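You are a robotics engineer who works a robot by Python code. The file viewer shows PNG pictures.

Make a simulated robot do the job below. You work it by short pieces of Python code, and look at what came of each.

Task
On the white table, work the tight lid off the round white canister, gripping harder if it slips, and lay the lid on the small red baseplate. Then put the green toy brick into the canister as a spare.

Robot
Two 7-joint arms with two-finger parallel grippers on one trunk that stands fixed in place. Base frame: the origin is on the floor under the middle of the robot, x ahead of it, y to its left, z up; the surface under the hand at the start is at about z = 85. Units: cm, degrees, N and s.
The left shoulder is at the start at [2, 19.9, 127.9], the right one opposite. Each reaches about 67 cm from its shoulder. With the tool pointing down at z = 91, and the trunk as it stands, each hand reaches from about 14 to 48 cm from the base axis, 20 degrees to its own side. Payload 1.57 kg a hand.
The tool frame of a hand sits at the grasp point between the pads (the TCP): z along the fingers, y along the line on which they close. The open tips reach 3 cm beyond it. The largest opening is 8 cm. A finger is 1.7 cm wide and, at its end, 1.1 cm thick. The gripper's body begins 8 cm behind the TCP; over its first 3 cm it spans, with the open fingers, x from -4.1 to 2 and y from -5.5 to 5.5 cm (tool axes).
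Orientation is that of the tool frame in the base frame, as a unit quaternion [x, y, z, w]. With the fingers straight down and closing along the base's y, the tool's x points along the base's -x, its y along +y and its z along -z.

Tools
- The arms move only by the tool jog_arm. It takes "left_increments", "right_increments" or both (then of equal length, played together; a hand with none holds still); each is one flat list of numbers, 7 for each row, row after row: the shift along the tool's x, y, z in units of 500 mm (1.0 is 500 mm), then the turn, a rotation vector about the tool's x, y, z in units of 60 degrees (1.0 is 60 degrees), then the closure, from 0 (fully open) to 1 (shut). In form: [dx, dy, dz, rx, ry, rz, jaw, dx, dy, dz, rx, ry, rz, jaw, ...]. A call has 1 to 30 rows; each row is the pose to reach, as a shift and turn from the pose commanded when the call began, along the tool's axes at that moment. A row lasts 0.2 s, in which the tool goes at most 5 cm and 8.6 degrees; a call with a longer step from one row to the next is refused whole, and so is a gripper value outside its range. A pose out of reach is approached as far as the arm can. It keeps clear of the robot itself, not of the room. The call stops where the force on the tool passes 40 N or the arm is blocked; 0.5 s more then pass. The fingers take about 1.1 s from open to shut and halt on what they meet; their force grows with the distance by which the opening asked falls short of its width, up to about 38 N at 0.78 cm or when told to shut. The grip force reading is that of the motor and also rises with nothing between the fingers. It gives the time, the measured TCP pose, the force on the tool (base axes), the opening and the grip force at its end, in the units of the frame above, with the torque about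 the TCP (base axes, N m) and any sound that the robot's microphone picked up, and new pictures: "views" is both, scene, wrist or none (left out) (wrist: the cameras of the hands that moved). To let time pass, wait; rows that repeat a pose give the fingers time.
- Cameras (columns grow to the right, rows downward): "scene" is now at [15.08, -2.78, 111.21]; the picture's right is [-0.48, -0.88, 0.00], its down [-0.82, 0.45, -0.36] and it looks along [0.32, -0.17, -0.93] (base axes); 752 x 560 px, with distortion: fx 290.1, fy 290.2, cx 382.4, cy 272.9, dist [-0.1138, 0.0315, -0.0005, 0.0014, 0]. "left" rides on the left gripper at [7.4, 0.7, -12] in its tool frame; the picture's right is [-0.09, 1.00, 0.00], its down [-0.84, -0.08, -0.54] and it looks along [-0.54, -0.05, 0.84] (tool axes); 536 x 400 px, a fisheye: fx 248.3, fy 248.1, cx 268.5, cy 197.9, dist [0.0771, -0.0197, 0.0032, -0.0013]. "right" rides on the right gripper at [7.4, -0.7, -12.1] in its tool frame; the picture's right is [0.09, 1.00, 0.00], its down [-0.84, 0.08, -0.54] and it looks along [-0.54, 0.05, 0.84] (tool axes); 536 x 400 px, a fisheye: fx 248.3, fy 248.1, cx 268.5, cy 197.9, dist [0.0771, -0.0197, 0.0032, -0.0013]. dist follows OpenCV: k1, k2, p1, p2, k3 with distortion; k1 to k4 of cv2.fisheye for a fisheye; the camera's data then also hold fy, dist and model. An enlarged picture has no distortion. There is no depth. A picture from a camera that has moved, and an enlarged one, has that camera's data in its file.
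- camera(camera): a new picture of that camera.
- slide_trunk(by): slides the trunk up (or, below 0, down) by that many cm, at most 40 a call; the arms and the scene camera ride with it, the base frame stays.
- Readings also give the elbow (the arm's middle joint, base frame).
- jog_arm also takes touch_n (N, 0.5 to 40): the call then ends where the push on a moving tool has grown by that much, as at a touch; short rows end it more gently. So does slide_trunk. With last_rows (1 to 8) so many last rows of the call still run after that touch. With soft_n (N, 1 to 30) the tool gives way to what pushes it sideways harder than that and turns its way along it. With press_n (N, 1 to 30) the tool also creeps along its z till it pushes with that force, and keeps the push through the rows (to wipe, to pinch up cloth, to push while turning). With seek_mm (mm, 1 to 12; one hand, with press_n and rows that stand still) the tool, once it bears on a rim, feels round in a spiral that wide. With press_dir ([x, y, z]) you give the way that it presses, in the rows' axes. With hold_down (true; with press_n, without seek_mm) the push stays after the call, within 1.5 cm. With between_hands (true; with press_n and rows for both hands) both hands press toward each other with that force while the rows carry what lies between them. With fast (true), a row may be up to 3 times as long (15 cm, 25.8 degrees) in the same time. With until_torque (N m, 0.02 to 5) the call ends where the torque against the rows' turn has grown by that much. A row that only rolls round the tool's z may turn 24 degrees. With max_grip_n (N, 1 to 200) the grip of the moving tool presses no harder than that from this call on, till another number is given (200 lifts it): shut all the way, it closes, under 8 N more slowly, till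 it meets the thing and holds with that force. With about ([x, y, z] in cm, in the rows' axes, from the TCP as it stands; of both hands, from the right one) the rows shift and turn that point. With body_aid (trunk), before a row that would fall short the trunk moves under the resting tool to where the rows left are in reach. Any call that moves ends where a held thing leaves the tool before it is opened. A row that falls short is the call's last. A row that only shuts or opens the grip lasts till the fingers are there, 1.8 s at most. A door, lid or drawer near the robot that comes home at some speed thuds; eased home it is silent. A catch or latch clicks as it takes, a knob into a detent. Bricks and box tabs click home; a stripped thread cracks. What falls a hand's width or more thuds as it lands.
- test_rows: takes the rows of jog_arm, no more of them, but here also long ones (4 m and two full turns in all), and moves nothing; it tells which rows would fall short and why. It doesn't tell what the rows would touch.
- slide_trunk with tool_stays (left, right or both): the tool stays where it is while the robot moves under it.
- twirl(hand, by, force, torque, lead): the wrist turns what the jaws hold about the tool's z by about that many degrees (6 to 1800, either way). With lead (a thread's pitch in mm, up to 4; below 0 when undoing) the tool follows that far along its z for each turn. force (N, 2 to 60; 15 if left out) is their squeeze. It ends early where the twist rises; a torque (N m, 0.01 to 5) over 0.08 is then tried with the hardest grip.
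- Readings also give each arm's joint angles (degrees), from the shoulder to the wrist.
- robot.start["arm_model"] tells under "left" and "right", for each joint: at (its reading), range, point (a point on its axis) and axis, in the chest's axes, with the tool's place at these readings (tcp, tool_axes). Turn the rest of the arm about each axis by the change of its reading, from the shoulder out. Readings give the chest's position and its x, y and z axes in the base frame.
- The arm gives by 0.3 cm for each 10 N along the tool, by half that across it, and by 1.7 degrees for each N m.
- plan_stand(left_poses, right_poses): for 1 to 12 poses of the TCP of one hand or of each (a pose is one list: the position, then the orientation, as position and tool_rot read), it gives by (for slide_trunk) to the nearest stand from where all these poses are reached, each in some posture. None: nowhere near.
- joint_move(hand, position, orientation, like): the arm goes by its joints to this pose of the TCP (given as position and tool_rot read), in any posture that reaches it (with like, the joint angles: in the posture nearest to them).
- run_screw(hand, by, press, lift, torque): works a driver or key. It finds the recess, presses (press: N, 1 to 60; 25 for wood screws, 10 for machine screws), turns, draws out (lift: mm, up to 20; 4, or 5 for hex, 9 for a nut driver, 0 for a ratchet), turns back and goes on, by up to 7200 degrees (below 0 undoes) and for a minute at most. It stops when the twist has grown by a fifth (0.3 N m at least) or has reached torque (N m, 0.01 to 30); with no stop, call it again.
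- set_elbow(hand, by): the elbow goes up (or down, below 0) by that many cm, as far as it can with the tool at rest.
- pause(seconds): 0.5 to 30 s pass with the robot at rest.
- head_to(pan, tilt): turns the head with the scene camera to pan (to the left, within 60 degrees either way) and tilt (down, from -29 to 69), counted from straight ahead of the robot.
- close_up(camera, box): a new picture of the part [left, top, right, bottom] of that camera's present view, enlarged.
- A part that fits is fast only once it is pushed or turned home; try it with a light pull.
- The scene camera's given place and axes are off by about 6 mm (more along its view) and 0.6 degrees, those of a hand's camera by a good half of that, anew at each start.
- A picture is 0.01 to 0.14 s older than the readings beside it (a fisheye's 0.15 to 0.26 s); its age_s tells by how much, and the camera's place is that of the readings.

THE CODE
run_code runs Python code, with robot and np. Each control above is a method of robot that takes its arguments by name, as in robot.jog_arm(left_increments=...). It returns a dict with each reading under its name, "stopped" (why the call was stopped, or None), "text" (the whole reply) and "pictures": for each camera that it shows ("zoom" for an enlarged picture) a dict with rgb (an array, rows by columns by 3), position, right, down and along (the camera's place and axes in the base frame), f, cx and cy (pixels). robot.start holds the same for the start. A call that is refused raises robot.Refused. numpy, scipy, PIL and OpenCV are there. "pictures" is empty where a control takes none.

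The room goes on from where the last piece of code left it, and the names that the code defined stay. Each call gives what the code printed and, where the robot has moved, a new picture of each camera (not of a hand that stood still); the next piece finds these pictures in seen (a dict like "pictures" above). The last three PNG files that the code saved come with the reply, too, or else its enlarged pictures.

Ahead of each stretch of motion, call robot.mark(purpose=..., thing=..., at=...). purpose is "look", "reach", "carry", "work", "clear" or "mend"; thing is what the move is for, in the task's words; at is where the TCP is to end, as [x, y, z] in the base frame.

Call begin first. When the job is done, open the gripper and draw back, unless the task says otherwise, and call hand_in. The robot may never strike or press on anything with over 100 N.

Request:
begin()

```text
The code runs in /workdir/runs/start0.
t: 0.0
left_position: [36.16, 32.79, 113.09]
left_tool_rot: [0.0, 1.0, 0.0, 0.0]
left_force: [0.9, -0.1, -0.3]
left_ft_torque: [-0.04, 0.05, -0.02]
left_grip_width: 8.01
left_finger_force: 0.1
left_joint angles: [73.2, 56.5, -49.7, 86.6, 78.2, -115.2, 24.3]
left_elbow: [16.62, 38.82, 125.2]
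right_position: [34.37, -6.1, 115.92]
right_tool_rot: [-0.001, 1.0, 0.001, 0.0]
right_force: [-0.4, -0.3, 0.5]
right_ft_torque: [-0.04, 0.04, 0.01]
right_grip_width: 8.02
right_finger_force: 0.0
right_joint angles: [89.7, 17.3, -67.8, 89.5, -90.6, 112.1, -108.0]
right_elbow: [25.62, -24.75, 128.74]
trunk travel left (down, up): [-65.4, 58.6]
chest position: [0.01, 0.04, 127.92]
chest axes: [[1.0, 0.0, 0.0], [0.0, 1.0, 0.0], [0.0, 0.0, 1.0]]
head pan, tilt: [-28.6, 68.8]
at 0 s; pictures: scene, right, left
```

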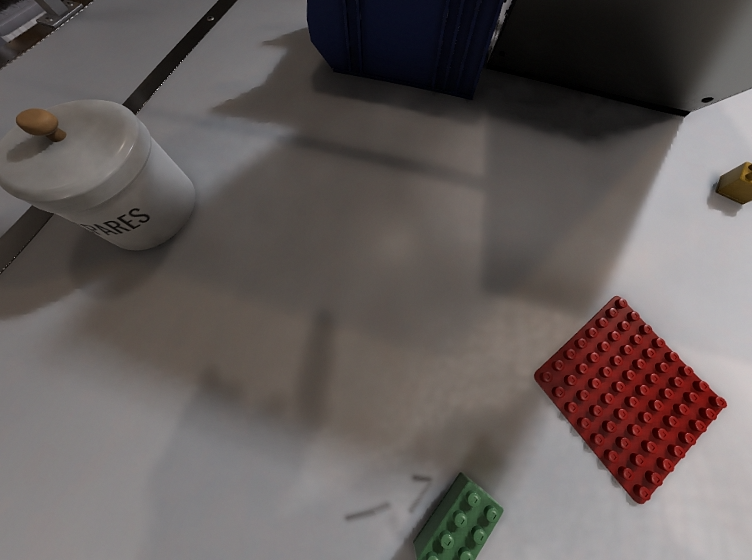

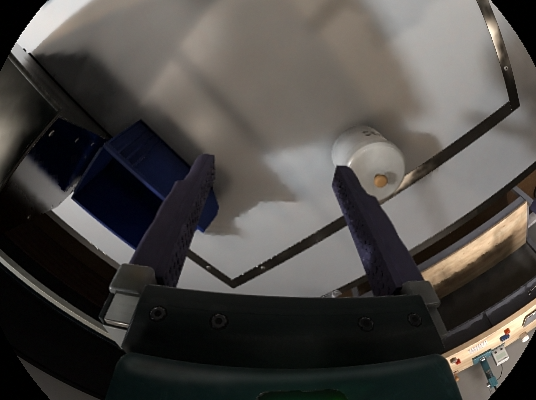

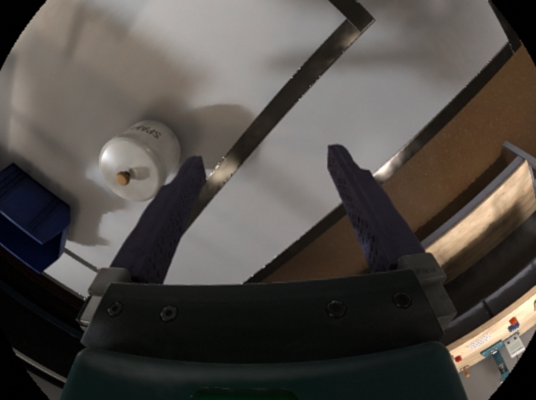

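```python
s=robot.start
print(s.keys())
for k,p in s['pictures'].items():
    print(k,{a:(b if a!='rgb' else b.shape) for a,b in p.items()})
print(s['arm_model'])
r=robot.close_up(camera='scene',box=[0,60,240,280])
print(r['text'])
z1=r['pictures']['zoom']
print({a:(b if a!='rgb' else b.shape) for a,b in z1.items()})
```

```text
dict_keys(['stopped', 'text', 't', 'left_position', 'left_tool_rot', 'left_force', 'left_ft_torque', 'left_grip_width', 'left_finger_force', 'left_joint angles', 'left_elbow', 'right_position', 'right_tool_rot', 'right_force', 'right_ft_torque', 'right_grip_width', 'right_finger_force', 'right_joint angles', 'right_elbow', 'trunk travel left (down, up)', 'chest position', 'chest axes', 'head pan, tilt', 'pictures', 'arm_model'])
scene {'position': array([ 15.08,  -2.78, 111.21]), 'right': array([-0.4782, -0.8783,  0.    ]), 'down': array([-0.8186,  0.4457, -0.3624]), 'along': array([ 0.3182, -0.1733, -0.932 ]), 'f': 290.1, 'cx': 382.4, 'cy': 272.9, 'fy': 290.2, 'dist': array([-0.1138,  0.0315, -0.0005,  0.0014,  0.    ]), 'model': 'radial', 'age_s': 0.031, 'rgb': (560, 752, 3)}
right {'position': array([ 27.  ,  -6.68, 128.14]), 'right': array([-9.240e-02,  9.958e-01,  1.000e-04]), 'down': array([0.8372, 0.0777, 0.5414]), 'along': array([ 0.539 ,  0.0501, -0.8408]), 'f': 248.3, 'cx': 268.5, 'cy': 197.9, 'fy': 248.1, 'dist': array([ 0.0771, -0.0197,  0.0032, -0.0013]), 'model': 'fisheye', 'age_s': 0.211, 'rgb': (400, 536, 3)}
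left {'position': array([ 28.85,  33.45, 125.04]), 'right': array([ 9.080e-02,  9.958e-01, -9.000e-04]), 'down': array([ 0.8369, -0.0758,  0.5422]), 'along': array([ 0.5398, -0.05  , -0.8403]), 'f': 248.3, 'cx': 268.5, 'cy': 197.9, 'fy': 248.1, 'dist': array([ 0.0771, -0.0197,  0.0032, -0.0013]), 'model': 'fisheye', 'age_s': 0.21, 'rgb': (400, 536, 3)}
{'left': {'at': [73.21, 56.48, -49.73, 86.64, 78.25, -115.17, 24.31], 'range': [[-66.0, 170.0], [-23.0, 147.0], [-147.0, 147.0], [2.0, 144.0], [-164.0, 164.0], [-115.0, 115.0], [-172.0, 172.0]], 'point': [[2.0, 13.78, 0.0], [2.0, 19.89, 0.0], [5.79, 25.88, -1.14], [16.73, 38.73, -2.67], [23.82, 38.35, -0.16], [36.22, 32.77, 6.23], [36.21, 32.77, 0.73]], 'axis': [[0.0, -1.0, 0.0], [0.2888, 0.0, 0.9574], [-0.5287, -0.8337, 0.1595], [0.2955, -0.3569, -0.8861], [-0.8253, 0.3718, -0.425], [-0.4109, -0.9117, 0.0004], [0.0004, 0.0002, 1.0]], 'slides': [False, False, False, False, False, False, False], 'tcp': [36.21, 32.76, -14.77], 'tool_axes': [[-1.0, -0.0008, 0.0004], [-0.0008, 1.0, -0.0002], [-0.0004, -0.0002, -1.0]]}, 'right': {'at': [89.65, 17.31, -67.77, 89.52, -90.55, 112.13, -107.96], 'range': [[-66.0, 170.0], [-23.0, 147.0], [-147.0, 147.0], [2.0, 144.0], [-164.0, 164.0], [-115.0, 115.0], [-172.0, 172.0]], 'point': [[2.0, -13.78, 0.0], [2.0, -19.89, 0.0], [8.85, -22.03, -0.04], [25.56, -24.7, 0.85], [30.08, -19.27, 3.49], [34.37, -6.04, 9.14], [34.37, -6.04, 3.64]], 'axis': [[0.0, -1.0, 0.0], [-0.0061, 0.0, -1.0], [0.9547, -0.2975, -0.0058], [-0.1069, -0.3612, 0.9263], [0.2857, 0.8812, 0.3766], [-0.9513, 0.3084, 0.0], [0.0, -0.0001, -1.0]], 'slides': [False, False, False, False, False, False, False], 'tcp': [34.37, -6.04, -11.86], 'tool_axes': [[-1.0, 0.0001, 0.0], [0.0001, 1.0, -0.0001], [0.0, -0.0001, -1.0]]}}
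2.28 times; it has an f, cx and cy of its own
{'position': array([ 15.08,  -2.78, 111.21]), 'right': array([-0.4782, -0.8783,  0.    ]), 'down': array([-0.8186,  0.4457, -0.3624]), 'along': array([ 0.3182, -0.1733, -0.932 ]), 'f': 662.5, 'cx': 988.3, 'cy': 541.8, 'age_s': 0.031, 'rgb': (561, 752, 3)}
at 0 s; pictures: 002_zoom.png
```

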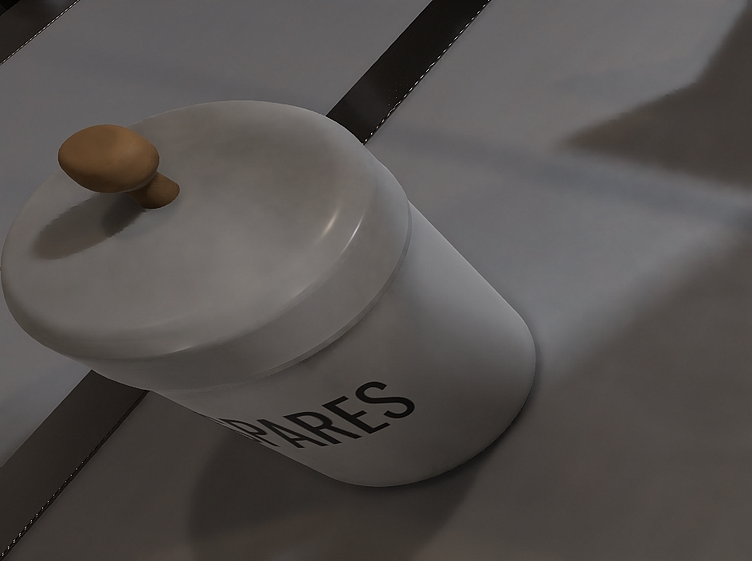

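```python
import cv2
from PIL import Image
from scipy.spatial.transform import Rotation as Rot
def ray(p,u,v):
    fy=p.get('fy',p['f'])
    K=np.array([[p['f'],0,p['cx']],[0,fy,p['cy']],[0,0,1.]])
    pt=np.array([[[u,v]]],float)
    m=p.get('model')
    if m=='fisheye': x,y=cv2.fisheye.undistortPoints(pt,K,np.array(p['dist'],float))[0,0]
    elif m=='radial': x,y=cv2.undistortPointsIter(pt,K,np.array(p['dist'],float),None,None,(3,100,1e-9))[0,0]
    else: x,y=(u-p['cx'])/p['f'],(v-p['cy'])/fy
    d=x*p['right']+y*p['down']+p['along']
    return np.array(p['position'],float),d/np.linalg.norm(d)
def proj(p,P):
    P=np.atleast_2d(np.array(P,float))-p['position']
    C=np.stack([P@p['right'],P@p['down'],P@p['along']],1)
    fy=p.get('fy',p['f'])
    K=np.array([[p['f'],0,p['cx']],[0,fy,p['cy']],[0,0,1.]])
    m=p.get('model')
    if m=='fisheye': return cv2.fisheye.projectPoints(C[:,None,:],np.zeros(3),np.zeros(3),K,np.array(p['dist'],float))[0][:,0]
    if m=='radial': return cv2.projectPoints(C,np.zeros(3),np.zeros(3),K,np.array(p['dist'],float))[0][:,0]
    return np.stack([C[:,0]/C[:,2]*p['f']+p['cx'],C[:,1]/C[:,2]*fy+p['cy']],1)
def onz(p,u,v,z):
    o,d=ray(p,u,v); return o+d*(z-o[2])/d[2]
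def tri(rays):
    A=np.zeros((3,3));b=np.zeros(3)
    for o,d in rays:
        M=np.eye(3)-np.outer(d,d);A+=M;b+=M@o
    X=np.linalg.solve(A,b)
    return X,[np.linalg.norm(np.cross(X-o,d)) for o,d in rays]
P0=s['pictures']
zl=robot.close_up(camera='left',box=[80,110,213,210])['pictures']['zoom']
zr=robot.close_up(camera='right',box=[305,115,438,215])['pictures']['zoom']
zb=robot.close_up(camera='scene',box=[380,280,752,560])['pictures']['zoom']
```

```text
at 0 s; pictures: 003_zoom.png, 004_zoom.png, 005_zoom.png
```

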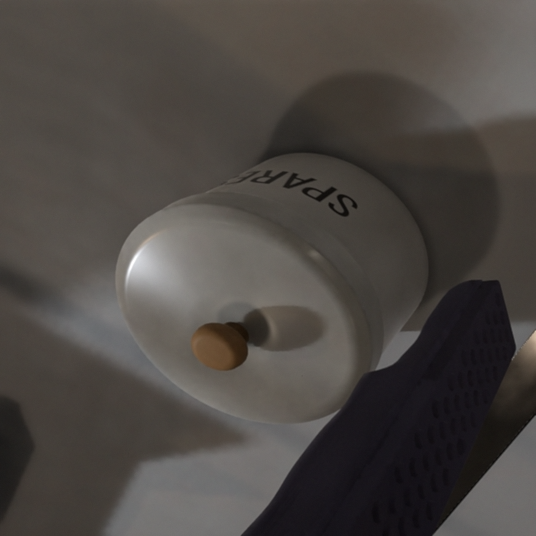

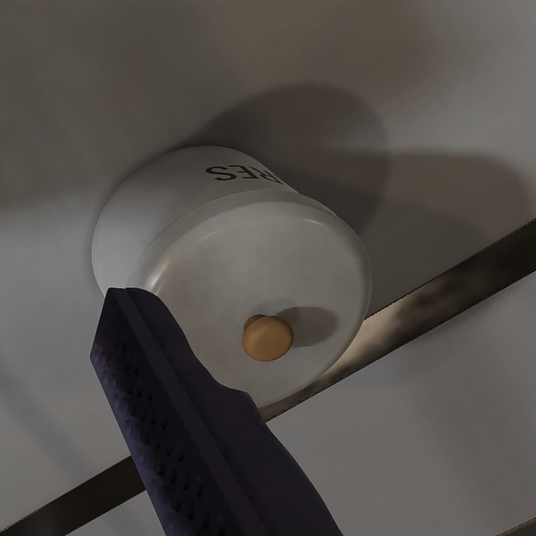

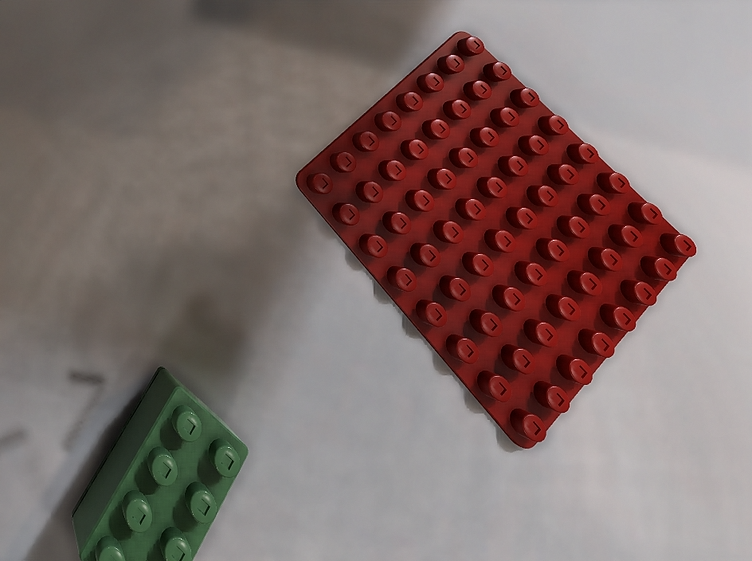

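```python
print(tri([ray(z1,108,158),ray(zl,220,346),ray(zr,268,338)]))
for z in (85,85.2):
  c=[onz(zb,*uv,z) for uv in [(461,29),(294,178),(522,453),(700,247)]]
  print(np.round(c,2),[round(np.linalg.norm(c[i]-c[i-1]),2) for i in range(4)],np.mean(c,0))
for uv in [(187,424),(226,459),(162,466),(201,503),(138,510),(176,548)]:
    print(onz(zb,*uv,87.4))
print(onz(zb,160,367,85),onz(zb,73,517,85))
print('yellow',onz(P0['scene'],735,190,85))
for uv in [(333,70),(473,98),(487,69),(686,115)]: print(onz(P0['scene'],*uv,85))
```

```text
(array([42.11270633, 11.50397809, 97.24304606]), [np.float64(0.37784431279860536), np.float64(0.4506331161461126), np.float64(0.150286508077092)])
[[ 10.72 -27.19  85.  ]
 [  9.15 -14.73  85.  ]
 [ -3.34 -16.02  85.  ]
 [ -1.94 -28.96  85.  ]] [np.float64(12.78), np.float64(12.55), np.float64(12.56), np.float64(13.01)] [  3.64838374 -21.72433202  85.        ]
[[ 10.75 -27.    85.2 ]
 [  9.2  -14.64  85.2 ]
 [ -3.2  -15.92  85.2 ]
 [ -1.81 -28.76  85.2 ]] [np.float64(12.68), np.float64(12.46), np.float64(12.46), np.float64(12.91)] [  3.73561469 -21.57977397  85.2       ]
[ 4.88094584 -4.59470119 87.4       ]
[ 3.3613152  -5.23668785 87.4       ]
[ 4.30583142 -3.08203158 87.4       ]
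[ 2.78672695 -3.70542532 87.4       ]
[ 3.69419333 -1.63847293 87.4       ]
[ 2.21721937 -2.23001665 87.4       ]
[ 5.98805112 -4.91506416 85.        ] [ 3.57500427  0.8028418  85.        ]
yellow [ 12.94722007 -50.72134023  85.        ]
[ 54.96364873 -16.35724297  85.        ]
[ 40.43562048 -30.490847    85.        ]
[ 44.77669948 -36.29404273  85.        ]
[ 24.5424878  -56.38084332  85.        ]
at 0 s; pictures: none, as the robot has not moved
```

```python
robot.mark(purpose="look",thing="round white canister and green toy brick",at=s['left_position'])
r=robot.head_to(pan=50,tilt=66)
print(r['text'])
S1=r['pictures']['scene']
print({a:(b if a!='rgb' else b.shape) for a,b in S1.items()})
```

```text
t: 1.9
left_position: [36.16, 32.79, 113.09]
left_tool_rot: [0.0, 1.0, 0.0, 0.0]
left_force: [-0.1, -0.7, -0.1]
left_ft_torque: [0.03, 0.0, -0.04]
left_grip_width: 8.01
left_finger_force: 0.1
left_joint angles: [73.2, 56.5, -49.7, 86.6, 78.3, -115.2, 24.3]
left_elbow: [16.62, 38.82, 125.2]
right_position: [34.37, -6.1, 115.92]
right_tool_rot: [-0.001, 1.0, 0.001, 0.0]
right_force: [0.6, 0.4, -0.6]
right_ft_torque: [0.0, 0.03, 0.01]
right_grip_width: 8.02
right_finger_force: 0.1
right_joint angles: [89.7, 17.3, -67.8, 89.5, -90.6, 112.1, -108.0]
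right_elbow: [25.62, -24.75, 128.74]
trunk travel left (down, up): [-65.4, 58.6]
chest position: [0.01, 0.04, 127.92]
chest axes: [[1.0, 0.0, 0.0], [0.0, 1.0, 0.0], [0.0, 0.0, 1.0]]
head pan, tilt: [50.0, 65.9]
{'position': array([ 13.96,   4.74, 111.5 ]), 'right': array([ 0.7663, -0.6424,  0.    ]), 'down': array([-0.5865, -0.6996, -0.4081]), 'along': array([ 0.2622,  0.3127, -0.913 ]), 'f': 290.1, 'cx': 382.4, 'cy': 272.9, 'fy': 290.2, 'dist': array([-0.1138,  0.0315, -0.0005,  0.0014,  0.    ]), 'model': 'radial', 'age_s': 0.042, 'rgb': (560, 752, 3)}
at 2 s; pictures: scene
```

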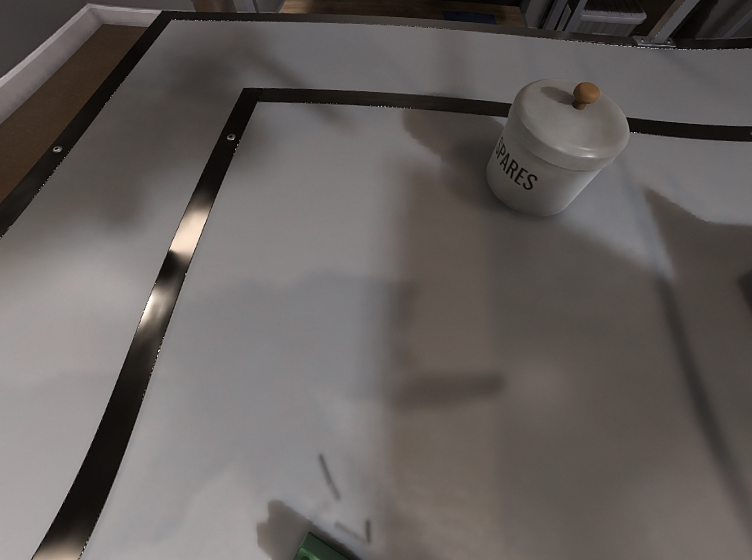

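```python
z2=robot.close_up(camera='scene',box=[460,65,660,225])['pictures']['zoom']
z3=robot.close_up(camera='scene',box=[525,55,650,148])['pictures']['zoom']
z4=robot.close_up(camera='scene',box=[250,440,410,560])['pictures']['zoom']
```

```text
at 2 s; pictures: 008_zoom.png, 009_zoom.png, 010_zoom.png
```

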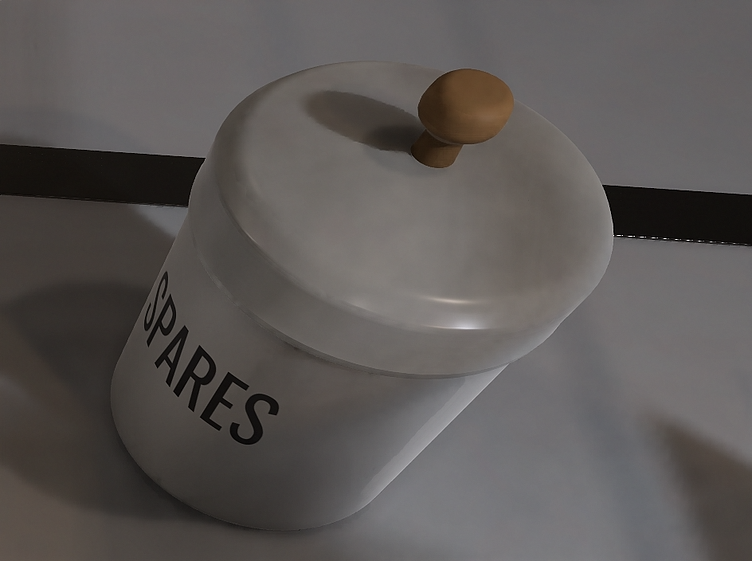

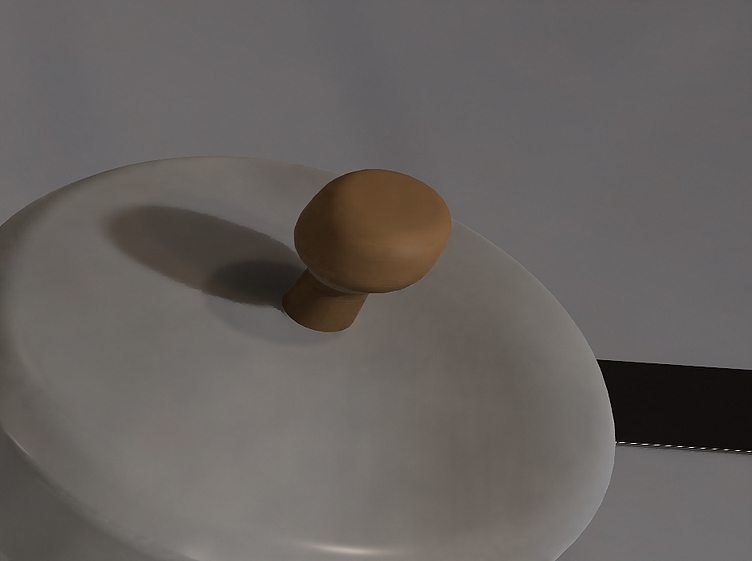

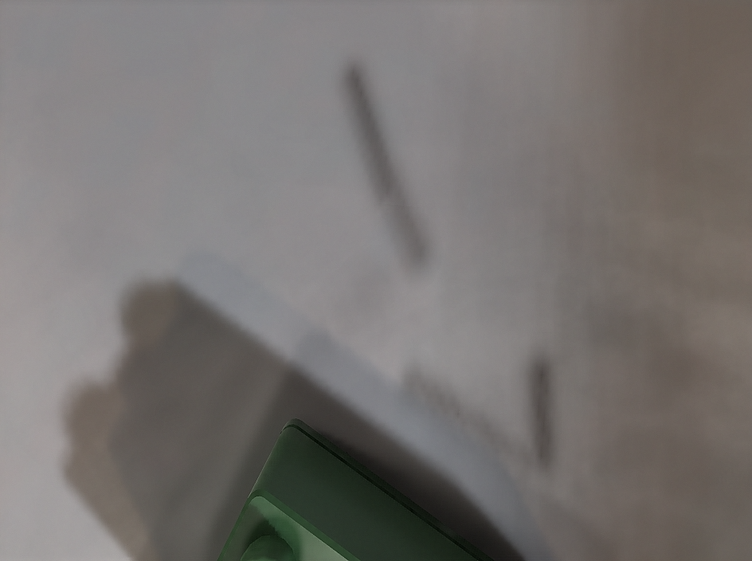

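```python
from scipy.optimize import least_squares
print('knob',tri([ray(z1,108,158),ray(zl,220,346),ray(zr,268,338),ray(z3,373,230)]))
print('knob hands',tri([ray(zl,220,346),ray(zr,268,338)]))
print('knob scene',tri([ray(z1,108,158),ray(z3,373,230)]))
print('stem base',tri([ray(z1,156,191),ray(zl,236,333),ray(zr,256,325),ray(z3,321,304)]))
print('brick corner',tri([ray(zb,73,517),ray(z4,293,416)]))
def circ(pts):
    pts=np.array(pts)[:,:2]
    f=lambda q:np.linalg.norm(pts-q[:2],axis=1)-q[2]
    r=least_squares(f,[42,11.5,4.5]);return r.x.round(2),np.abs(r.fun).max().round(2)
base2=[(111,405),(120,440),(150,478),(200,512),(250,528),(300,530),(345,519)]
base1=[(535,350),(530,390),(505,430),(460,465),(410,484),(360,486)]
basel=[(290,153),(330,158),(370,176),(400,203),(420,235),(428,270)]
baser=[(200,146),(170,151),(135,171),(105,205),(93,240),(97,280)]
for nm,p,b in [('z2',z2,base2),('z1',z1,base1),('zl',zl,basel),('zr',zr,baser)]:
    print(nm,circ([onz(p,*uv,85.1) for uv in b]))
skirt2=[(188,215),(200,262),(240,308),(300,346),(370,371),(440,377),(500,367)]
for z in (92.5,93,93.5,94):print(z,circ([onz(z2,*uv,z) for uv in skirt2]))
top2=[(225,120),(260,88),(310,67),(370,61),(540,113),(590,165),(612,225)]
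for z in (94,94.5,95):print(z,circ([onz(z2,*uv,z) for uv in top2]))
```

```text
knob (array([42.11903928, 11.46825816, 97.18715458]), [np.float64(0.3840186718208216), np.float64(0.43429488560390495), np.float64(0.20115603645249616), np.float64(0.13019866515883616)])
knob hands (array([42.03727979, 11.667588  , 97.0803343 ]), [np.float64(0.2634565713774908), np.float64(0.2634565713774831)])
knob scene (array([42.68212564, 11.49125801, 97.02365626]), [np.float64(0.203566951007796), np.float64(0.203566951007798)])
stem base (array([42.15180865, 11.47037024, 95.98196439]), [np.float64(0.4365386017023582), np.float64(0.46992291940333725), np.float64(0.15611936639738871), np.float64(0.10439013490599058)])
brick corner (array([ 3.29449482,  0.8627273 , 84.52294216]), [np.float64(0.0657033050842018), np.float64(0.06570330508419686)])
z2 (array([43.1 , 11.72,  5.32]), np.float64(0.03))
z1 (array([43.7 , 11.97,  5.38]), np.float64(0.01))
zl (array([42.26, 10.97,  5.52]), np.float64(0.03))
zr (array([42.56, 12.04,  5.25]), np.float64(0.04))
92.5 (array([43.49, 11.73,  5.67]), np.float64(0.04))
93 (array([42.71, 11.55,  5.52]), np.float64(0.04))
93.5 (array([41.94, 11.37,  5.37]), np.float64(0.04))
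94 (array([41.16, 11.18,  5.22]), np.float64(0.04))
94 (array([44.05, 11.99,  5.49]), np.float64(0.09))
94.5 (array([43.19, 11.78,  5.33]), np.float64(0.09))
95 (array([42.33, 11.57,  5.18]), np.float64(0.09))
at 2 s; pictures: none, as the robot has not moved
```

```python
R0=Rot.from_quat([0,1,0,0])
def ori(yaw,lean=0,side=0):
    # lean>0: fingers point outward along heading yaw
    return Rot.from_euler('z',yaw,degrees=True)*Rot.from_euler('y',-lean,degrees=True)*Rot.from_euler('x',side,degrees=True)*R0
def pose(p,R): return [float(x) for x in list(p)+list(R.as_quat())]
def ps(hand,poses):
    try:
        r=robot.plan_stand(**{hand+'_poses':poses}); return r['text'].replace('\n',' | ')
    except robot.Refused as e: return 'REF '+str(e)
K=np.array([42.1,11.5,99.2]);PL=np.array([3.7,-21.7,91.7]);BR=np.array([3.2,-2.7,88.5])
print(ori(0,20).apply([0,0,1]))
for h in ('left','right'):
    for nm,P in (('knob',K),('plate',PL),('brick',BR)):
        for yaw in (-90,-45,0,38,90):
            print(h,nm,yaw,ps(h,[pose(P,ori(yaw))]))
for lean in (10,15,20,25,30,40):
    print('right knob lean',lean,ps('right',[pose(K,ori(38,lean))]))
```

```text
[ 0.34202014  0.         -0.93969262]
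left knob -90 by: -10.0
left knob -45 by: -10.0
left knob 0 by: -10.0
left knob 38 by: -10.0
left knob 90 by: -10.0
left plate -90 by: None
left plate -45 by: None
left plate 0 by: None
left plate 38 by: None
left plate 90 by: None
left brick -90 by: 0.0
left brick -45 by: 0.0
left brick 0 by: 0.0
left brick 38 by: 0.0
left brick 90 by: 0.0
right knob -90 by: None
right knob -45 by: None
right knob 0 by: None
right knob 38 by: None
right knob 90 by: None
right plate -90 by: 10.0
right plate -45 by: 10.0
right plate 0 by: 10.0
right plate 38 by: 10.0
right plate 90 by: 10.0
right brick -90 by: 0.0
right brick -45 by: 0.0
right brick 0 by: 0.0
right brick 38 by: 0.0
right brick 90 by: 0.0
right knob lean 10 by: None
right knob lean 15 by: None
right knob lean 20 by: -10.0
right knob lean 25 by: -10.0
right knob lean 30 by: -10.0
right knob lean 40 by: -10.0
at 2 s; pictures: scene
```

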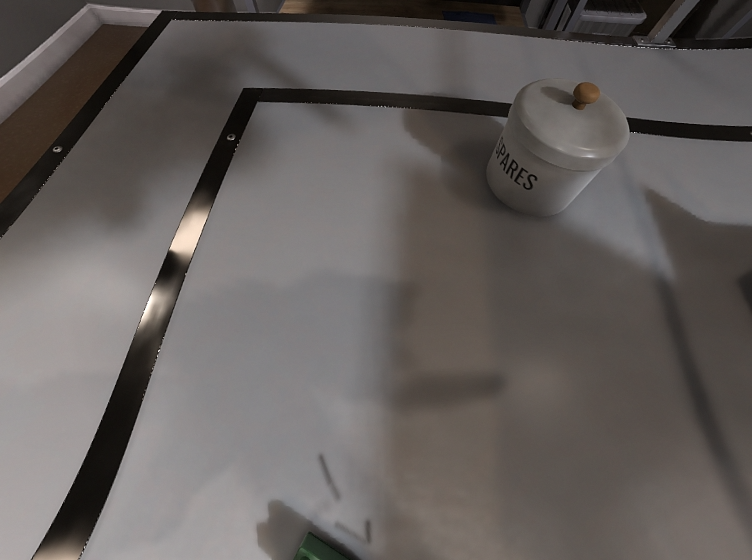

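```python
def overlay(p,circles,name,c0):
    im=p['rgb'].copy()
    im=np.clip(im.astype(float)*1.6,0,255).astype(np.uint8)
    t=np.linspace(0,2*np.pi,90)
    for (z,rr) in circles:
        pts=np.stack([c0[0]+rr*np.cos(t),c0[1]+rr*np.sin(t),0*t+z],1)
        uv=proj(p,pts)
        for a in uv: cv2.circle(im,(int(round(a[0])),int(round(a[1]))),1,(0,255,0),-1)
    Image.fromarray(im).save(name)
def onaxis(p,u,v,c):
    o,d=ray(p,u,v);t=((np.array(c)-o[:2])@d[:2])/(d[:2]@d[:2]);return o+t*d
c=[42.3,11.5]
print(onaxis(z3,321,304,c),onaxis(z3,373,230,c),onaxis(z1,156,191,[42.8,11.7]),onaxis(z1,108,158,[42.8,11.7]))
for z in (85,85.3,85.6,85.9):
  print(z,[circ([onz(p,*uv,z) for uv in b])[0] for nm,p,b in [('z2',z2,base2),('z1',z1,base1),('zl',zl,basel),('zr',zr,baser)]])
cc=onaxis(z3,373,230,c)[:2]
overlay(z3,[(95.9,.55),(97.2,1.0)],'a.png',cc)
overlay(z2,[(95.9,.55),(97.2,1.0),(95,5.18),(93.3,5.43),(85.8,5.18)],'b.png',cc)
```

```text
[42.31165601 11.4507556  95.80043755] [42.31626757 11.43105911 96.98231854] [42.9028411  11.49962132 95.98407479] [42.88152589 11.54174103 97.15088093]
85 [array([43.21, 11.75,  5.34]), array([43.81, 12.03,  5.4 ]), array([42.29, 10.91,  5.53]), array([42.59, 12.08,  5.26])]
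85.3 [array([42.88, 11.67,  5.28]), array([43.48, 11.86,  5.34]), array([42.19, 11.08,  5.49]), array([42.48, 11.95,  5.22])]
85.6 [array([42.54, 11.59,  5.22]), array([43.15, 11.69,  5.27]), array([42.09, 11.25,  5.45]), array([42.38, 11.82,  5.18])]
85.9 [array([42.21, 11.51,  5.16]), array([42.82, 11.52,  5.21]), array([41.99, 11.42,  5.41]), array([42.27, 11.69,  5.15])]
at 2 s; pictures: a.png, b.png
```

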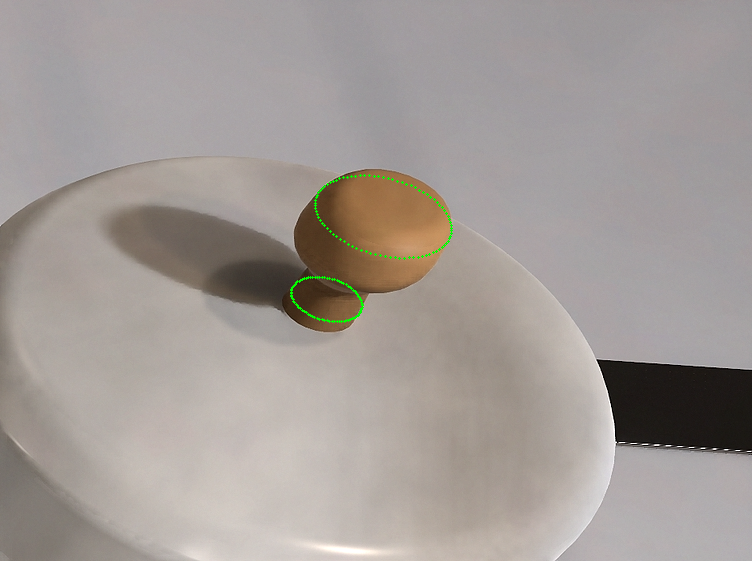

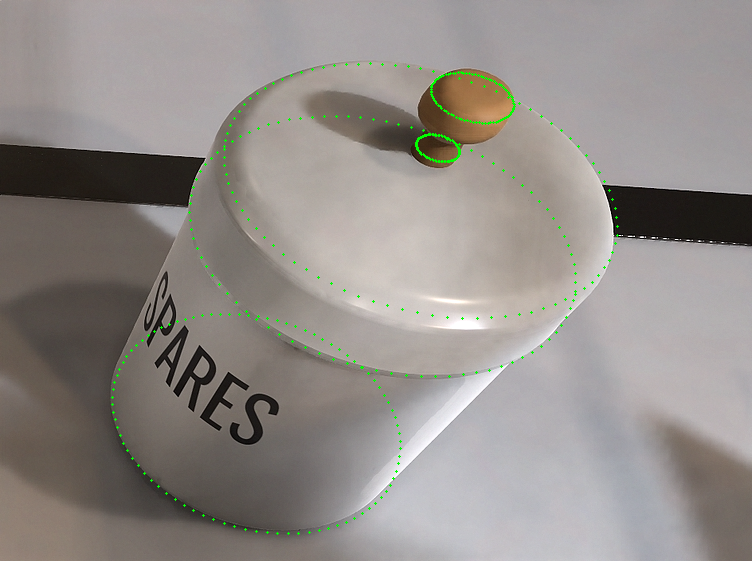

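```python
AM=s['arm_model']
def fk(h,q,chest=np.array([0.01,0.04,127.92]),allpts=False):
    m=AM[h];pts=np.array(m['point']+[m['tcp']],float);ax=np.array(m['axis'],float);T=np.array(m['tool_axes']).T
    for i in range(7):
        Rm=Rot.from_rotvec(ax[i]/np.linalg.norm(ax[i])*np.radians(q[i]-m['at'][i])).as_matrix()
        pts[i+1:]=(pts[i+1:]-pts[i])@Rm.T+pts[i]; ax[i+1:]=ax[i+1:]@Rm.T; T=Rm@T
    if allpts: return pts+chest
    return pts[-1]+chest,Rot.from_matrix(T)
def rows_from(p0,Ra,path):
    out=[]
    for p,R,j in path:
        out+=list(Ra.inv().apply(np.array(p)-p0)/50)+list((Ra.inv()*R).as_rotvec(degrees=True)/60)+[j]
    return [float(x) for x in out]
def seg(p0,Ra,p1,Rb,j0,j1=None,n=None,ease=True,v=4.0,w=7.0):
    p0=np.array(p0,float);p1=np.array(p1,float);rv=(Ra.inv()*Rb).as_rotvec()
    if j1 is None:j1=j0
    k=1.5 if ease else 1
    if n is None:n=max(2,int(np.ceil(k*max(np.linalg.norm(p1-p0)/v,np.degrees(np.linalg.norm(rv))/w))))
    out=[]
    for i in range(1,n+1):
        t=i/n;t=t*t*(3-2*t) if ease else t
        out.append((p0+(p1-p0)*t,Ra*Rot.from_rotvec(rv*t),j0+(j1-j0)*t))
    return out
st=r
def cur(h): return np.array(st[h+'_position'],float),Rot.from_quat(st[h+'_tool_rot'])
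def test(h,path):
    p0,Ra=cur(h)
    try: return robot.test_rows(**{h+'_increments':rows_from(p0,Ra,path)})['text']
    except robot.Refused as e: return 'REF '+str(e)
KC=np.array([42.1,11.5,97.1])
p0,Ra=cur('right')
for lean in (15,20,25,30,35):
    Rg=ori(38,lean);tz=Rg.apply([0,0,1]);G=KC-2.1*tz
    path=seg(p0,Ra,G-6*tz,Rg,0,n=5)+seg(G-6*tz,Rg,G,Rg,0,n=2)+[(G+[0,0,5],Rg,0)]
    print(lean,np.linalg.norm(G-21*tz-[2,-19.9,127.9]),test('right',path))
```

```text
15 45.74649491526769 every row is in reach
20 43.98064794912267 every row is in reach
25 42.3338436168561 every row is in reach
30 40.83374040845071 every row is in reach
35 39.50907508098013 every row is in reach
at 2 s; pictures: scene
```

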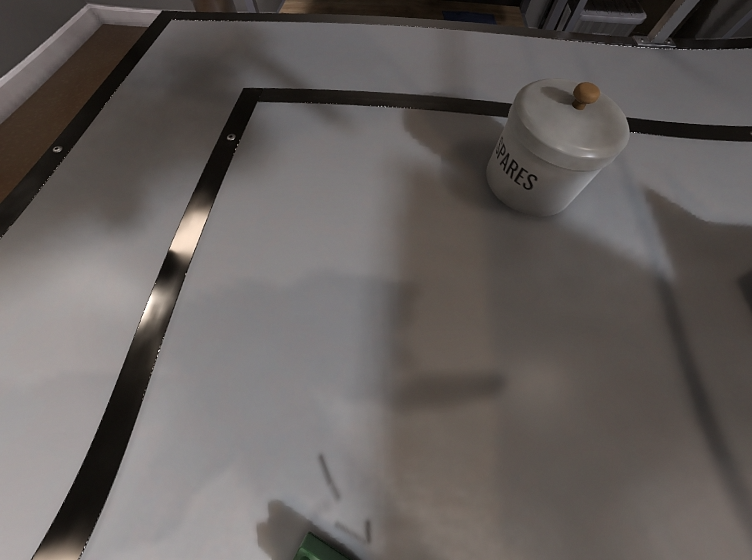

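```python
for lean in (20,25):
  for yaw2 in (-45,0,20,38,60,90,120):
    Rg=ori(38,lean);tz=Rg.apply([0,0,1]);G=KC-2.1*tz
    Rp=ori(yaw2,lean);Gp=np.array([3.7,-21.7,89.5])-2.1*Rp.apply([0,0,1])
    path=seg(p0,Ra,G-6*tz,Rg,0,n=3,ease=False)+[(G,Rg,0)]+[(G+[0,0,5],Rg,0)]+seg(G+[0,0,5],Rg,Gp+[0,0,5],Rp,0,n=10,ease=False)+[(Gp,Rp,0)]
    print(lean,yaw2,test('right',path),'\n   ',ps('right',[pose(Gp,Rp)]))
```

```text
20 -45 right hand would fall short: row 8, 9, 10, 11, 12, 13, 14, 15, 16 (row 8: the arm would meet the robot's body; short by 1.5 cm and 2.0 degrees; the last pose is in reach with the trunk moved by 5.0 cm; with body_aid the robot looks for a place from which the rows are in reach) 
    by: 10.0
20 0 right hand would fall short: row 10, 11, 12, 13, 14, 15, 16 (row 10: the arm would meet the robot's body; short by 3.5 cm and 3.0 degrees; the last pose is in reach with the trunk moved by 5.0 cm; with body_aid the robot looks for a place from which the rows are in reach) 
    by: 10.0
20 20 right hand would fall short: row 11, 12, 13, 14, 15, 16 (row 11: joint 4 at its end (1 is at the shoulder); short by 5.0 cm and 2.0 degrees; the last pose is in reach with the trunk moved by 5.0 cm; with body_aid the robot looks for a place from which the rows are in reach) 
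    by: 10.0
20 38 right hand would fall short: row 11, 12, 13, 14, 15, 16 (row 11: joint 4 at its end (1 is at the shoulder); short by 5.1 cm and 0.0 degrees; the last pose is in reach with the trunk moved by 5.0 cm; with body_aid the robot looks for a place from which the rows are in reach) 
    by: 10.0
20 60 right hand would fall short: row 11, 12, 13, 14, 15, 16 (row 11: joint 4 at its end (1 is at the shoulder); short by 4.7 cm and 2.0 degrees; the last pose is in reach with the trunk moved by 5.0 cm; with body_aid the robot looks for a place from which the rows are in reach) 
    by: 10.0
20 90 right hand would fall short: row 11, 12, 13, 14, 15, 16 (row 11: joint 4 at its end (1 is at the shoulder); short by 3.2 cm and 4.0 degrees; another posture of the arm reaches the last pose; with body_aid the robot looks for a place from which the rows are in reach) 
    by: 0.0
20 120 right hand would fall short: row 11, 12, 13, 14, 15, 16 (row 11: joint 4, 7 at its end (1 is at the shoulder); short by 0.4 cm and 1.0 degrees; another posture of the arm reaches the last pose; with body_aid the robot looks for a place from which the rows are in reach) 
    by: 0.0
25 -45 right hand would fall short: row 8, 9, 10, 11, 12, 13, 14, 15, 16 (row 8: the arm would meet the robot's body; short by 2.2 cm and 3.0 degrees; the last pose is in reach with the trunk moved by 5.0 cm; with body_aid the robot looks for a place from which the rows are in reach) 
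    by: 10.0
25 0 right hand would fall short: row 9, 10, 11, 12, 13, 14, 15, 16 (row 9: the arm would meet the robot's body; short by 2.4 cm and 2.0 degrees; another posture of the arm reaches the last pose; with body_aid the robot looks for a place from which the rows are in reach) 
    by: 0.0
25 20 right hand would fall short: row 10, 11, 12, 13, 14, 15, 16 (row 10: joint 4 at its end (1 is at the shoulder); short by 1.4 cm and 0.0 degrees; another posture of the arm reaches the last pose; with body_aid the robot looks for a place from which the rows are in reach) 
    by: 0.0
25 38 right hand would fall short: row 10, 11, 12, 13, 14, 15, 16 (row 10: joint 4 at its end (1 is at the shoulder); short by 1.5 cm and 0.0 degrees; another posture of the arm reaches the last pose; with body_aid the robot looks for a place from which the rows are in reach) 
    by: 0.0
25 60 right hand would fall short: row 10, 11, 12, 13, 14, 15, 16 (row 10: joint 4 at its end (1 is at the shoulder); short by 1.0 cm and 0.0 degrees; another posture of the arm reaches the last pose; with body_aid the robot looks for a place from which the rows are in reach) 
    by: 0.0
25 90 right hand would fall short: row 11, 12, 13, 14, 15, 16 (row 11: joint 4 at its end (1 is at the shoulder); short by 4.5 cm and 5.0 degrees; another posture of the arm reaches the last pose; with body_aid the robot looks for a place from which the rows are in reach) 
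    by: 0.0
25 120 right hand would fall short: row 11, 12, 13, 14, 15, 16 (row 11: joint 4, 7 at its end (1 is at the shoulder); short by 0.5 cm and 1.0 degrees; another posture of the arm reaches the last pose; with body_aid the robot looks for a place from which the rows are in reach) 
    by: 0.0
at 2 s; pictures: scene
```

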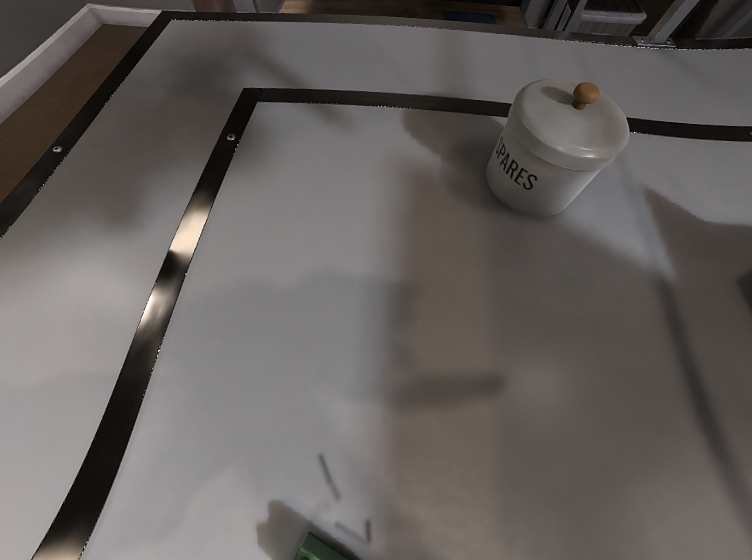

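```python
cmd={h:cur(h) for h in ('left','right')}
def go(h,path,**kw):
    global st
    p0,Ra=cmd[h]
    r=robot.jog_arm(**{h+'_increments':rows_from(p0,Ra,path)},**kw)
    st=r
    if r['stopped'] is None: cmd[h]=(np.array(path[-1][0],float),path[-1][1])
    else: cmd[h]=cur(h)
    print('\n'.join(l for l in r['text'].split('\n') if not l.startswith(('left' if h=='right' else 'right')+'_') and not l.startswith('chest axes')))
    return r
Rg=ori(38,22);tz=Rg.apply([0,0,1]);G=KC-2.1*tz
pre=G-4.5*tz
robot.mark(purpose="reach",thing="knob of the canister's lid",at=[float(x) for x in G])
path=seg(*cmd['right'],pre,Rg,0,0.4,v=3.0,w=6)
print(len(path),pre)
r=go('right',path)
```

```text
11 [ 40.15171944   9.9778364  103.21941344]
t: 4.6
right_position: [40.05, 10.26, 103.26]
right_tool_rot: [-0.318, 0.929, 0.06, 0.18]
right_force: [0.0, 0.1, -0.4]
right_ft_torque: [-0.02, 0.04, 0.06]
right_grip_width: 4.77
right_finger_force: 0.1
right_joint angles: [81.1, -5.1, -90.1, 68.9, -112.1, 70.2, -141.0]
right_elbow: [25.07, -15.2, 124.22]
right joints allow a turn about the tool's z of: [300.0, -30.0]
trunk travel left (down, up): [-65.4, 58.6]
chest position: [0.01, 0.04, 127.93]
head pan, tilt: [50.0, 65.9]
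at 5 s; pictures: scene, right
```

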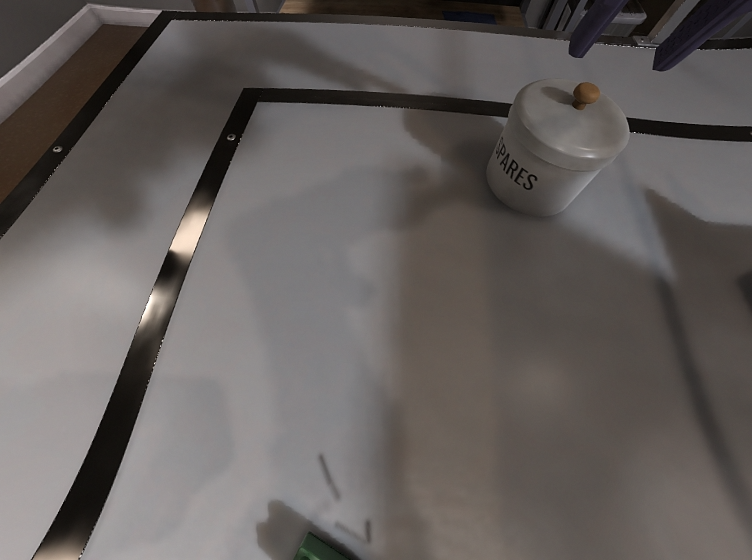

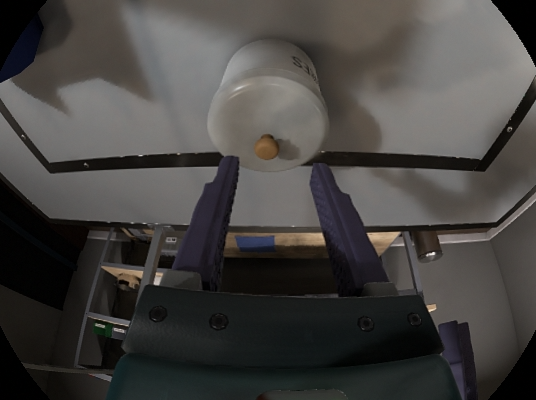

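```python
a1=robot.close_up(camera='right',box=[195,85,345,215])['pictures']['zoom']
a2=robot.close_up(camera='scene',box=[530,5,710,135])['pictures']['zoom']
a3=robot.close_up(camera='left',box=[50,130,170,240])['pictures']['zoom']
def fingerpts(h):
    p,R=cur(h);w=st[h+'_grip_width']/2
    return [p+R.apply([x,sg*y,3]) for sg in(-1,1) for x in(-.85,.85) for y in (w,w+1.1)]
def mark(p,pts,name,g=1.6):
    im=np.clip(p['rgb'].astype(float)*g,0,255).astype(np.uint8)
    for a in proj(p,pts): cv2.circle(im,(int(round(a[0])),int(round(a[1]))),2,(0,255,0),-1)
    Image.fromarray(im).save(name)
for p,n in((a1,'a.png'),(a2,'b.png'),(a3,'c.png')): mark(p,fingerpts('right')+[KC],n,2.0)
print(cmd['right'][1].as_quat())
```

```text
[-0.31958655  0.92814674  0.06212133  0.18041345]
at 5 s; pictures: a.png, b.png, c.png
```

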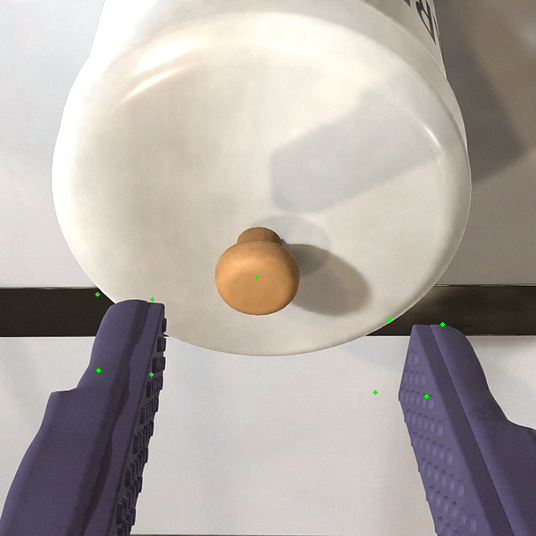

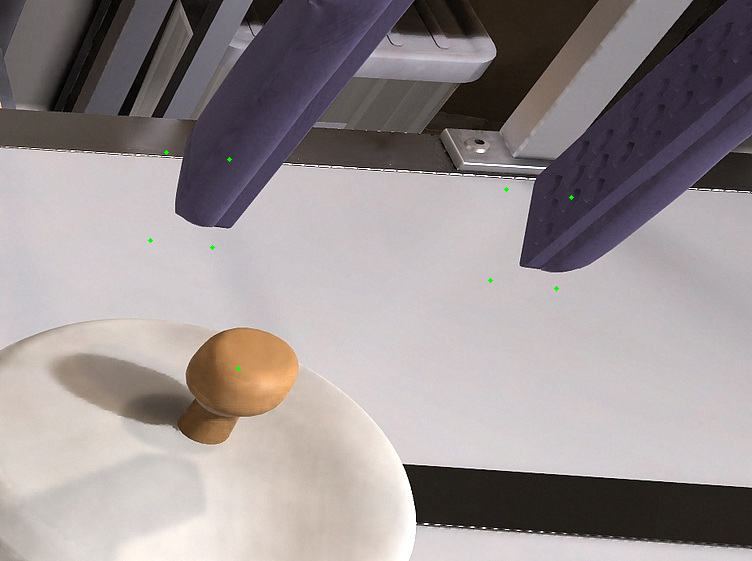

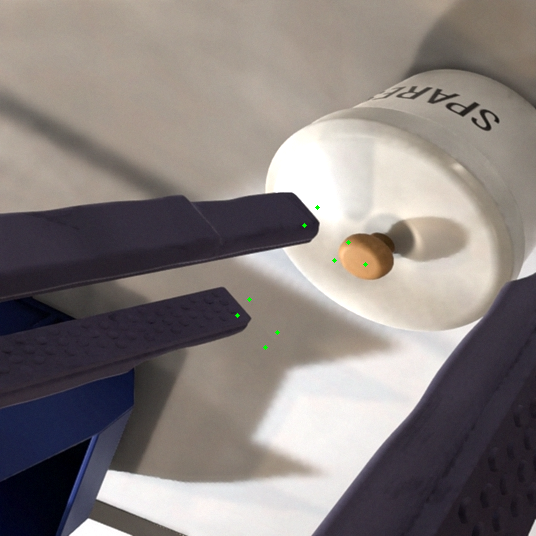

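```python
def adj(p,e):
    q=dict(p);M=np.stack([p['right'],p['down'],p['along']],1)
    q['position']=p['position']+M@e[:3];M2=M@Rot.from_rotvec(e[3:],degrees=True).as_matrix()
    q['right'],q['down'],q['along']=M2.T;return q
pT,RT=cur('right')
obs=[('s',z1,'knob',108,158),('l',zl,'knob',220,346),('r',zr,'knob',268,338),('s',z3,'knob',373,230),('r',a1,'knob',257.5,277),('l',a3,'knob',366,256),('s',a2,'knob',242.5,372),
('s',z1,'stem',156,191),('s',z3,'stem',321,304),('r',a1,'stem',259,246),('l',a3,'stem',381,244),
('r',a1,'t+-',163,303),('r',a1,'t++',412,324),('r',a1,'t-+',399,398),
('s',a2,'t++',231,227),('s',a2,'t+-',520,265),('s',a2,'t--',535,179),
('l',a3,'t+-',223,288),('l',a3,'t--',251,318),
('s',zb,'bc',73,517),('s',z4,'bc',293,416)]
def unpack(x): return {'s':x[0:6],'l':x[6:12],'r':x[12:18]}
def res(x,Lsig=0.3):
    E=unpack(x);kn=x[18:21];zs=x[21];L,hw,w=x[22:25];bc=x[25:28];zb_,rb=x[28:30];dT=x[30:33]
    out=list(E['s']/[.35,.35,.6,.4,.4,.4])+list(E['l']/[.2,.2,.35,.25,.25,.25])+list(E['r']/[.2,.2,.35,.25,.25,.25])+[(L-3)/Lsig,(hw-.85)/.1,(w-2.4)/.1,(bc[2]-85)/.4]+list(dT/0.1)
    for c,p,n,u,v in obs:
        if n=='knob':X=kn
        elif n=='stem':X=np.array([kn[0],kn[1],zs])
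        elif n=='bc':X=bc
        else:X=pT+dT+RT.apply([hw*(1 if n[1]=='+' else -1),w*(1 if n[2]=='+' else -1),L])
        o,d=ray(adj(p,E[c]),u,v);out+=list(np.cross(X-o,d)/0.06)
    for c,p,b in [('s',z2,base2),('s',z1,base1),('l',zl,basel),('r',zr,baser)]:
        q=adj(p,E[c])
        for uv in b: out.append((np.linalg.norm(onz(q,*uv,zb_)[:2]-kn[:2])-rb)/0.2)
    return np.array(out)
x0=np.r_[np.zeros(18),KC,96,3,.85,2.4,3.3,.8,85,85.7,5.2,0,0,0]
for Ls in (0.05,0.3):
    sol=least_squares(res,x0,args=(Ls,));x=sol.x
    print(Ls,sol.cost.round(1),{k:v.round(2) for k,v in unpack(x).items()},x[18:].round(2))
    print(' knob in tool',RT.inv().apply(x[18:21]-pT-x[30:33]).round(2))
```

```text
0.05 12.5 {'s': array([-0.26,  0.12,  0.32, -0.27,  0.53, -0.53]), 'l': array([ 0.2 ,  0.3 ,  0.47, -0.18,  0.26, -0.16]), 'r': array([-0.22, -0.14,  0.25, -0.13, -0.06,  0.09])} [ 4.266e+01  1.170e+01  9.648e+01  9.530e+01  2.970e+00  8.100e-01
  2.460e+00  3.470e+00  7.600e-01  8.482e+01  8.519e+01  5.240e+00
 -1.400e-01  0.000e+00  7.000e-02]
 knob in tool [-0.29 -0.53  7.51]
0.3 10.5 {'s': array([-0.24,  0.09,  0.14, -0.17,  0.54, -0.48]), 'l': array([ 0.12,  0.33,  0.32, -0.23,  0.16, -0.17]), 'r': array([-0.23, -0.02,  0.15, -0.08, -0.03,  0.  ])} [42.57 11.62 96.74 95.57  2.63  0.8   2.45  3.45  0.76 84.91 85.49  5.21
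 -0.13 -0.    0.  ]
 knob in tool [-0.3  -0.52  7.15]
at 5 s; pictures: none, as the robot has not moved
```

```python
E=unpack(x)
pc,Rc=cmd['right']
G=pc+Rc.apply([-0.35,-0.53,5.3])
robot.mark(purpose="reach",thing="knob of the canister's lid",at=[float(v) for v in G])
r=go('right',seg(pc,Rc,G,Rc,0.4,0.5,n=10),touch_n=4)
b1=robot.close_up(camera='right',box=[225,125,325,215])['pictures']['zoom']
b2=robot.close_up(camera='scene',box=[525,45,650,138])['pictures']['zoom']
b3=robot.close_up(camera='left',box=[75,135,165,220])['pictures']['zoom']
```

```text
t: 7.4
right_position: [42.35, 11.14, 98.48]
right_tool_rot: [-0.318, 0.928, 0.064, 0.181]
right_force: [-0.3, 0.1, -0.2]
right_ft_torque: [-0.01, -0.03, -0.01]
right_grip_width: 4.1
right_finger_force: 0.1
right_joint angles: [74.8, -13.2, -92.2, 48.0, -112.1, 61.3, -152.0]
right_elbow: [24.02, -11.77, 121.88]
right joints allow a turn about the tool's z of: [310.0, -20.0]
trunk travel left (down, up): [-65.4, 58.6]
chest position: [0.01, 0.04, 127.93]
head pan, tilt: [50.0, 65.9]
at 7 s; pictures: scene, right, 089_zoom.png, 090_zoom.png, 091_zoom.png
```

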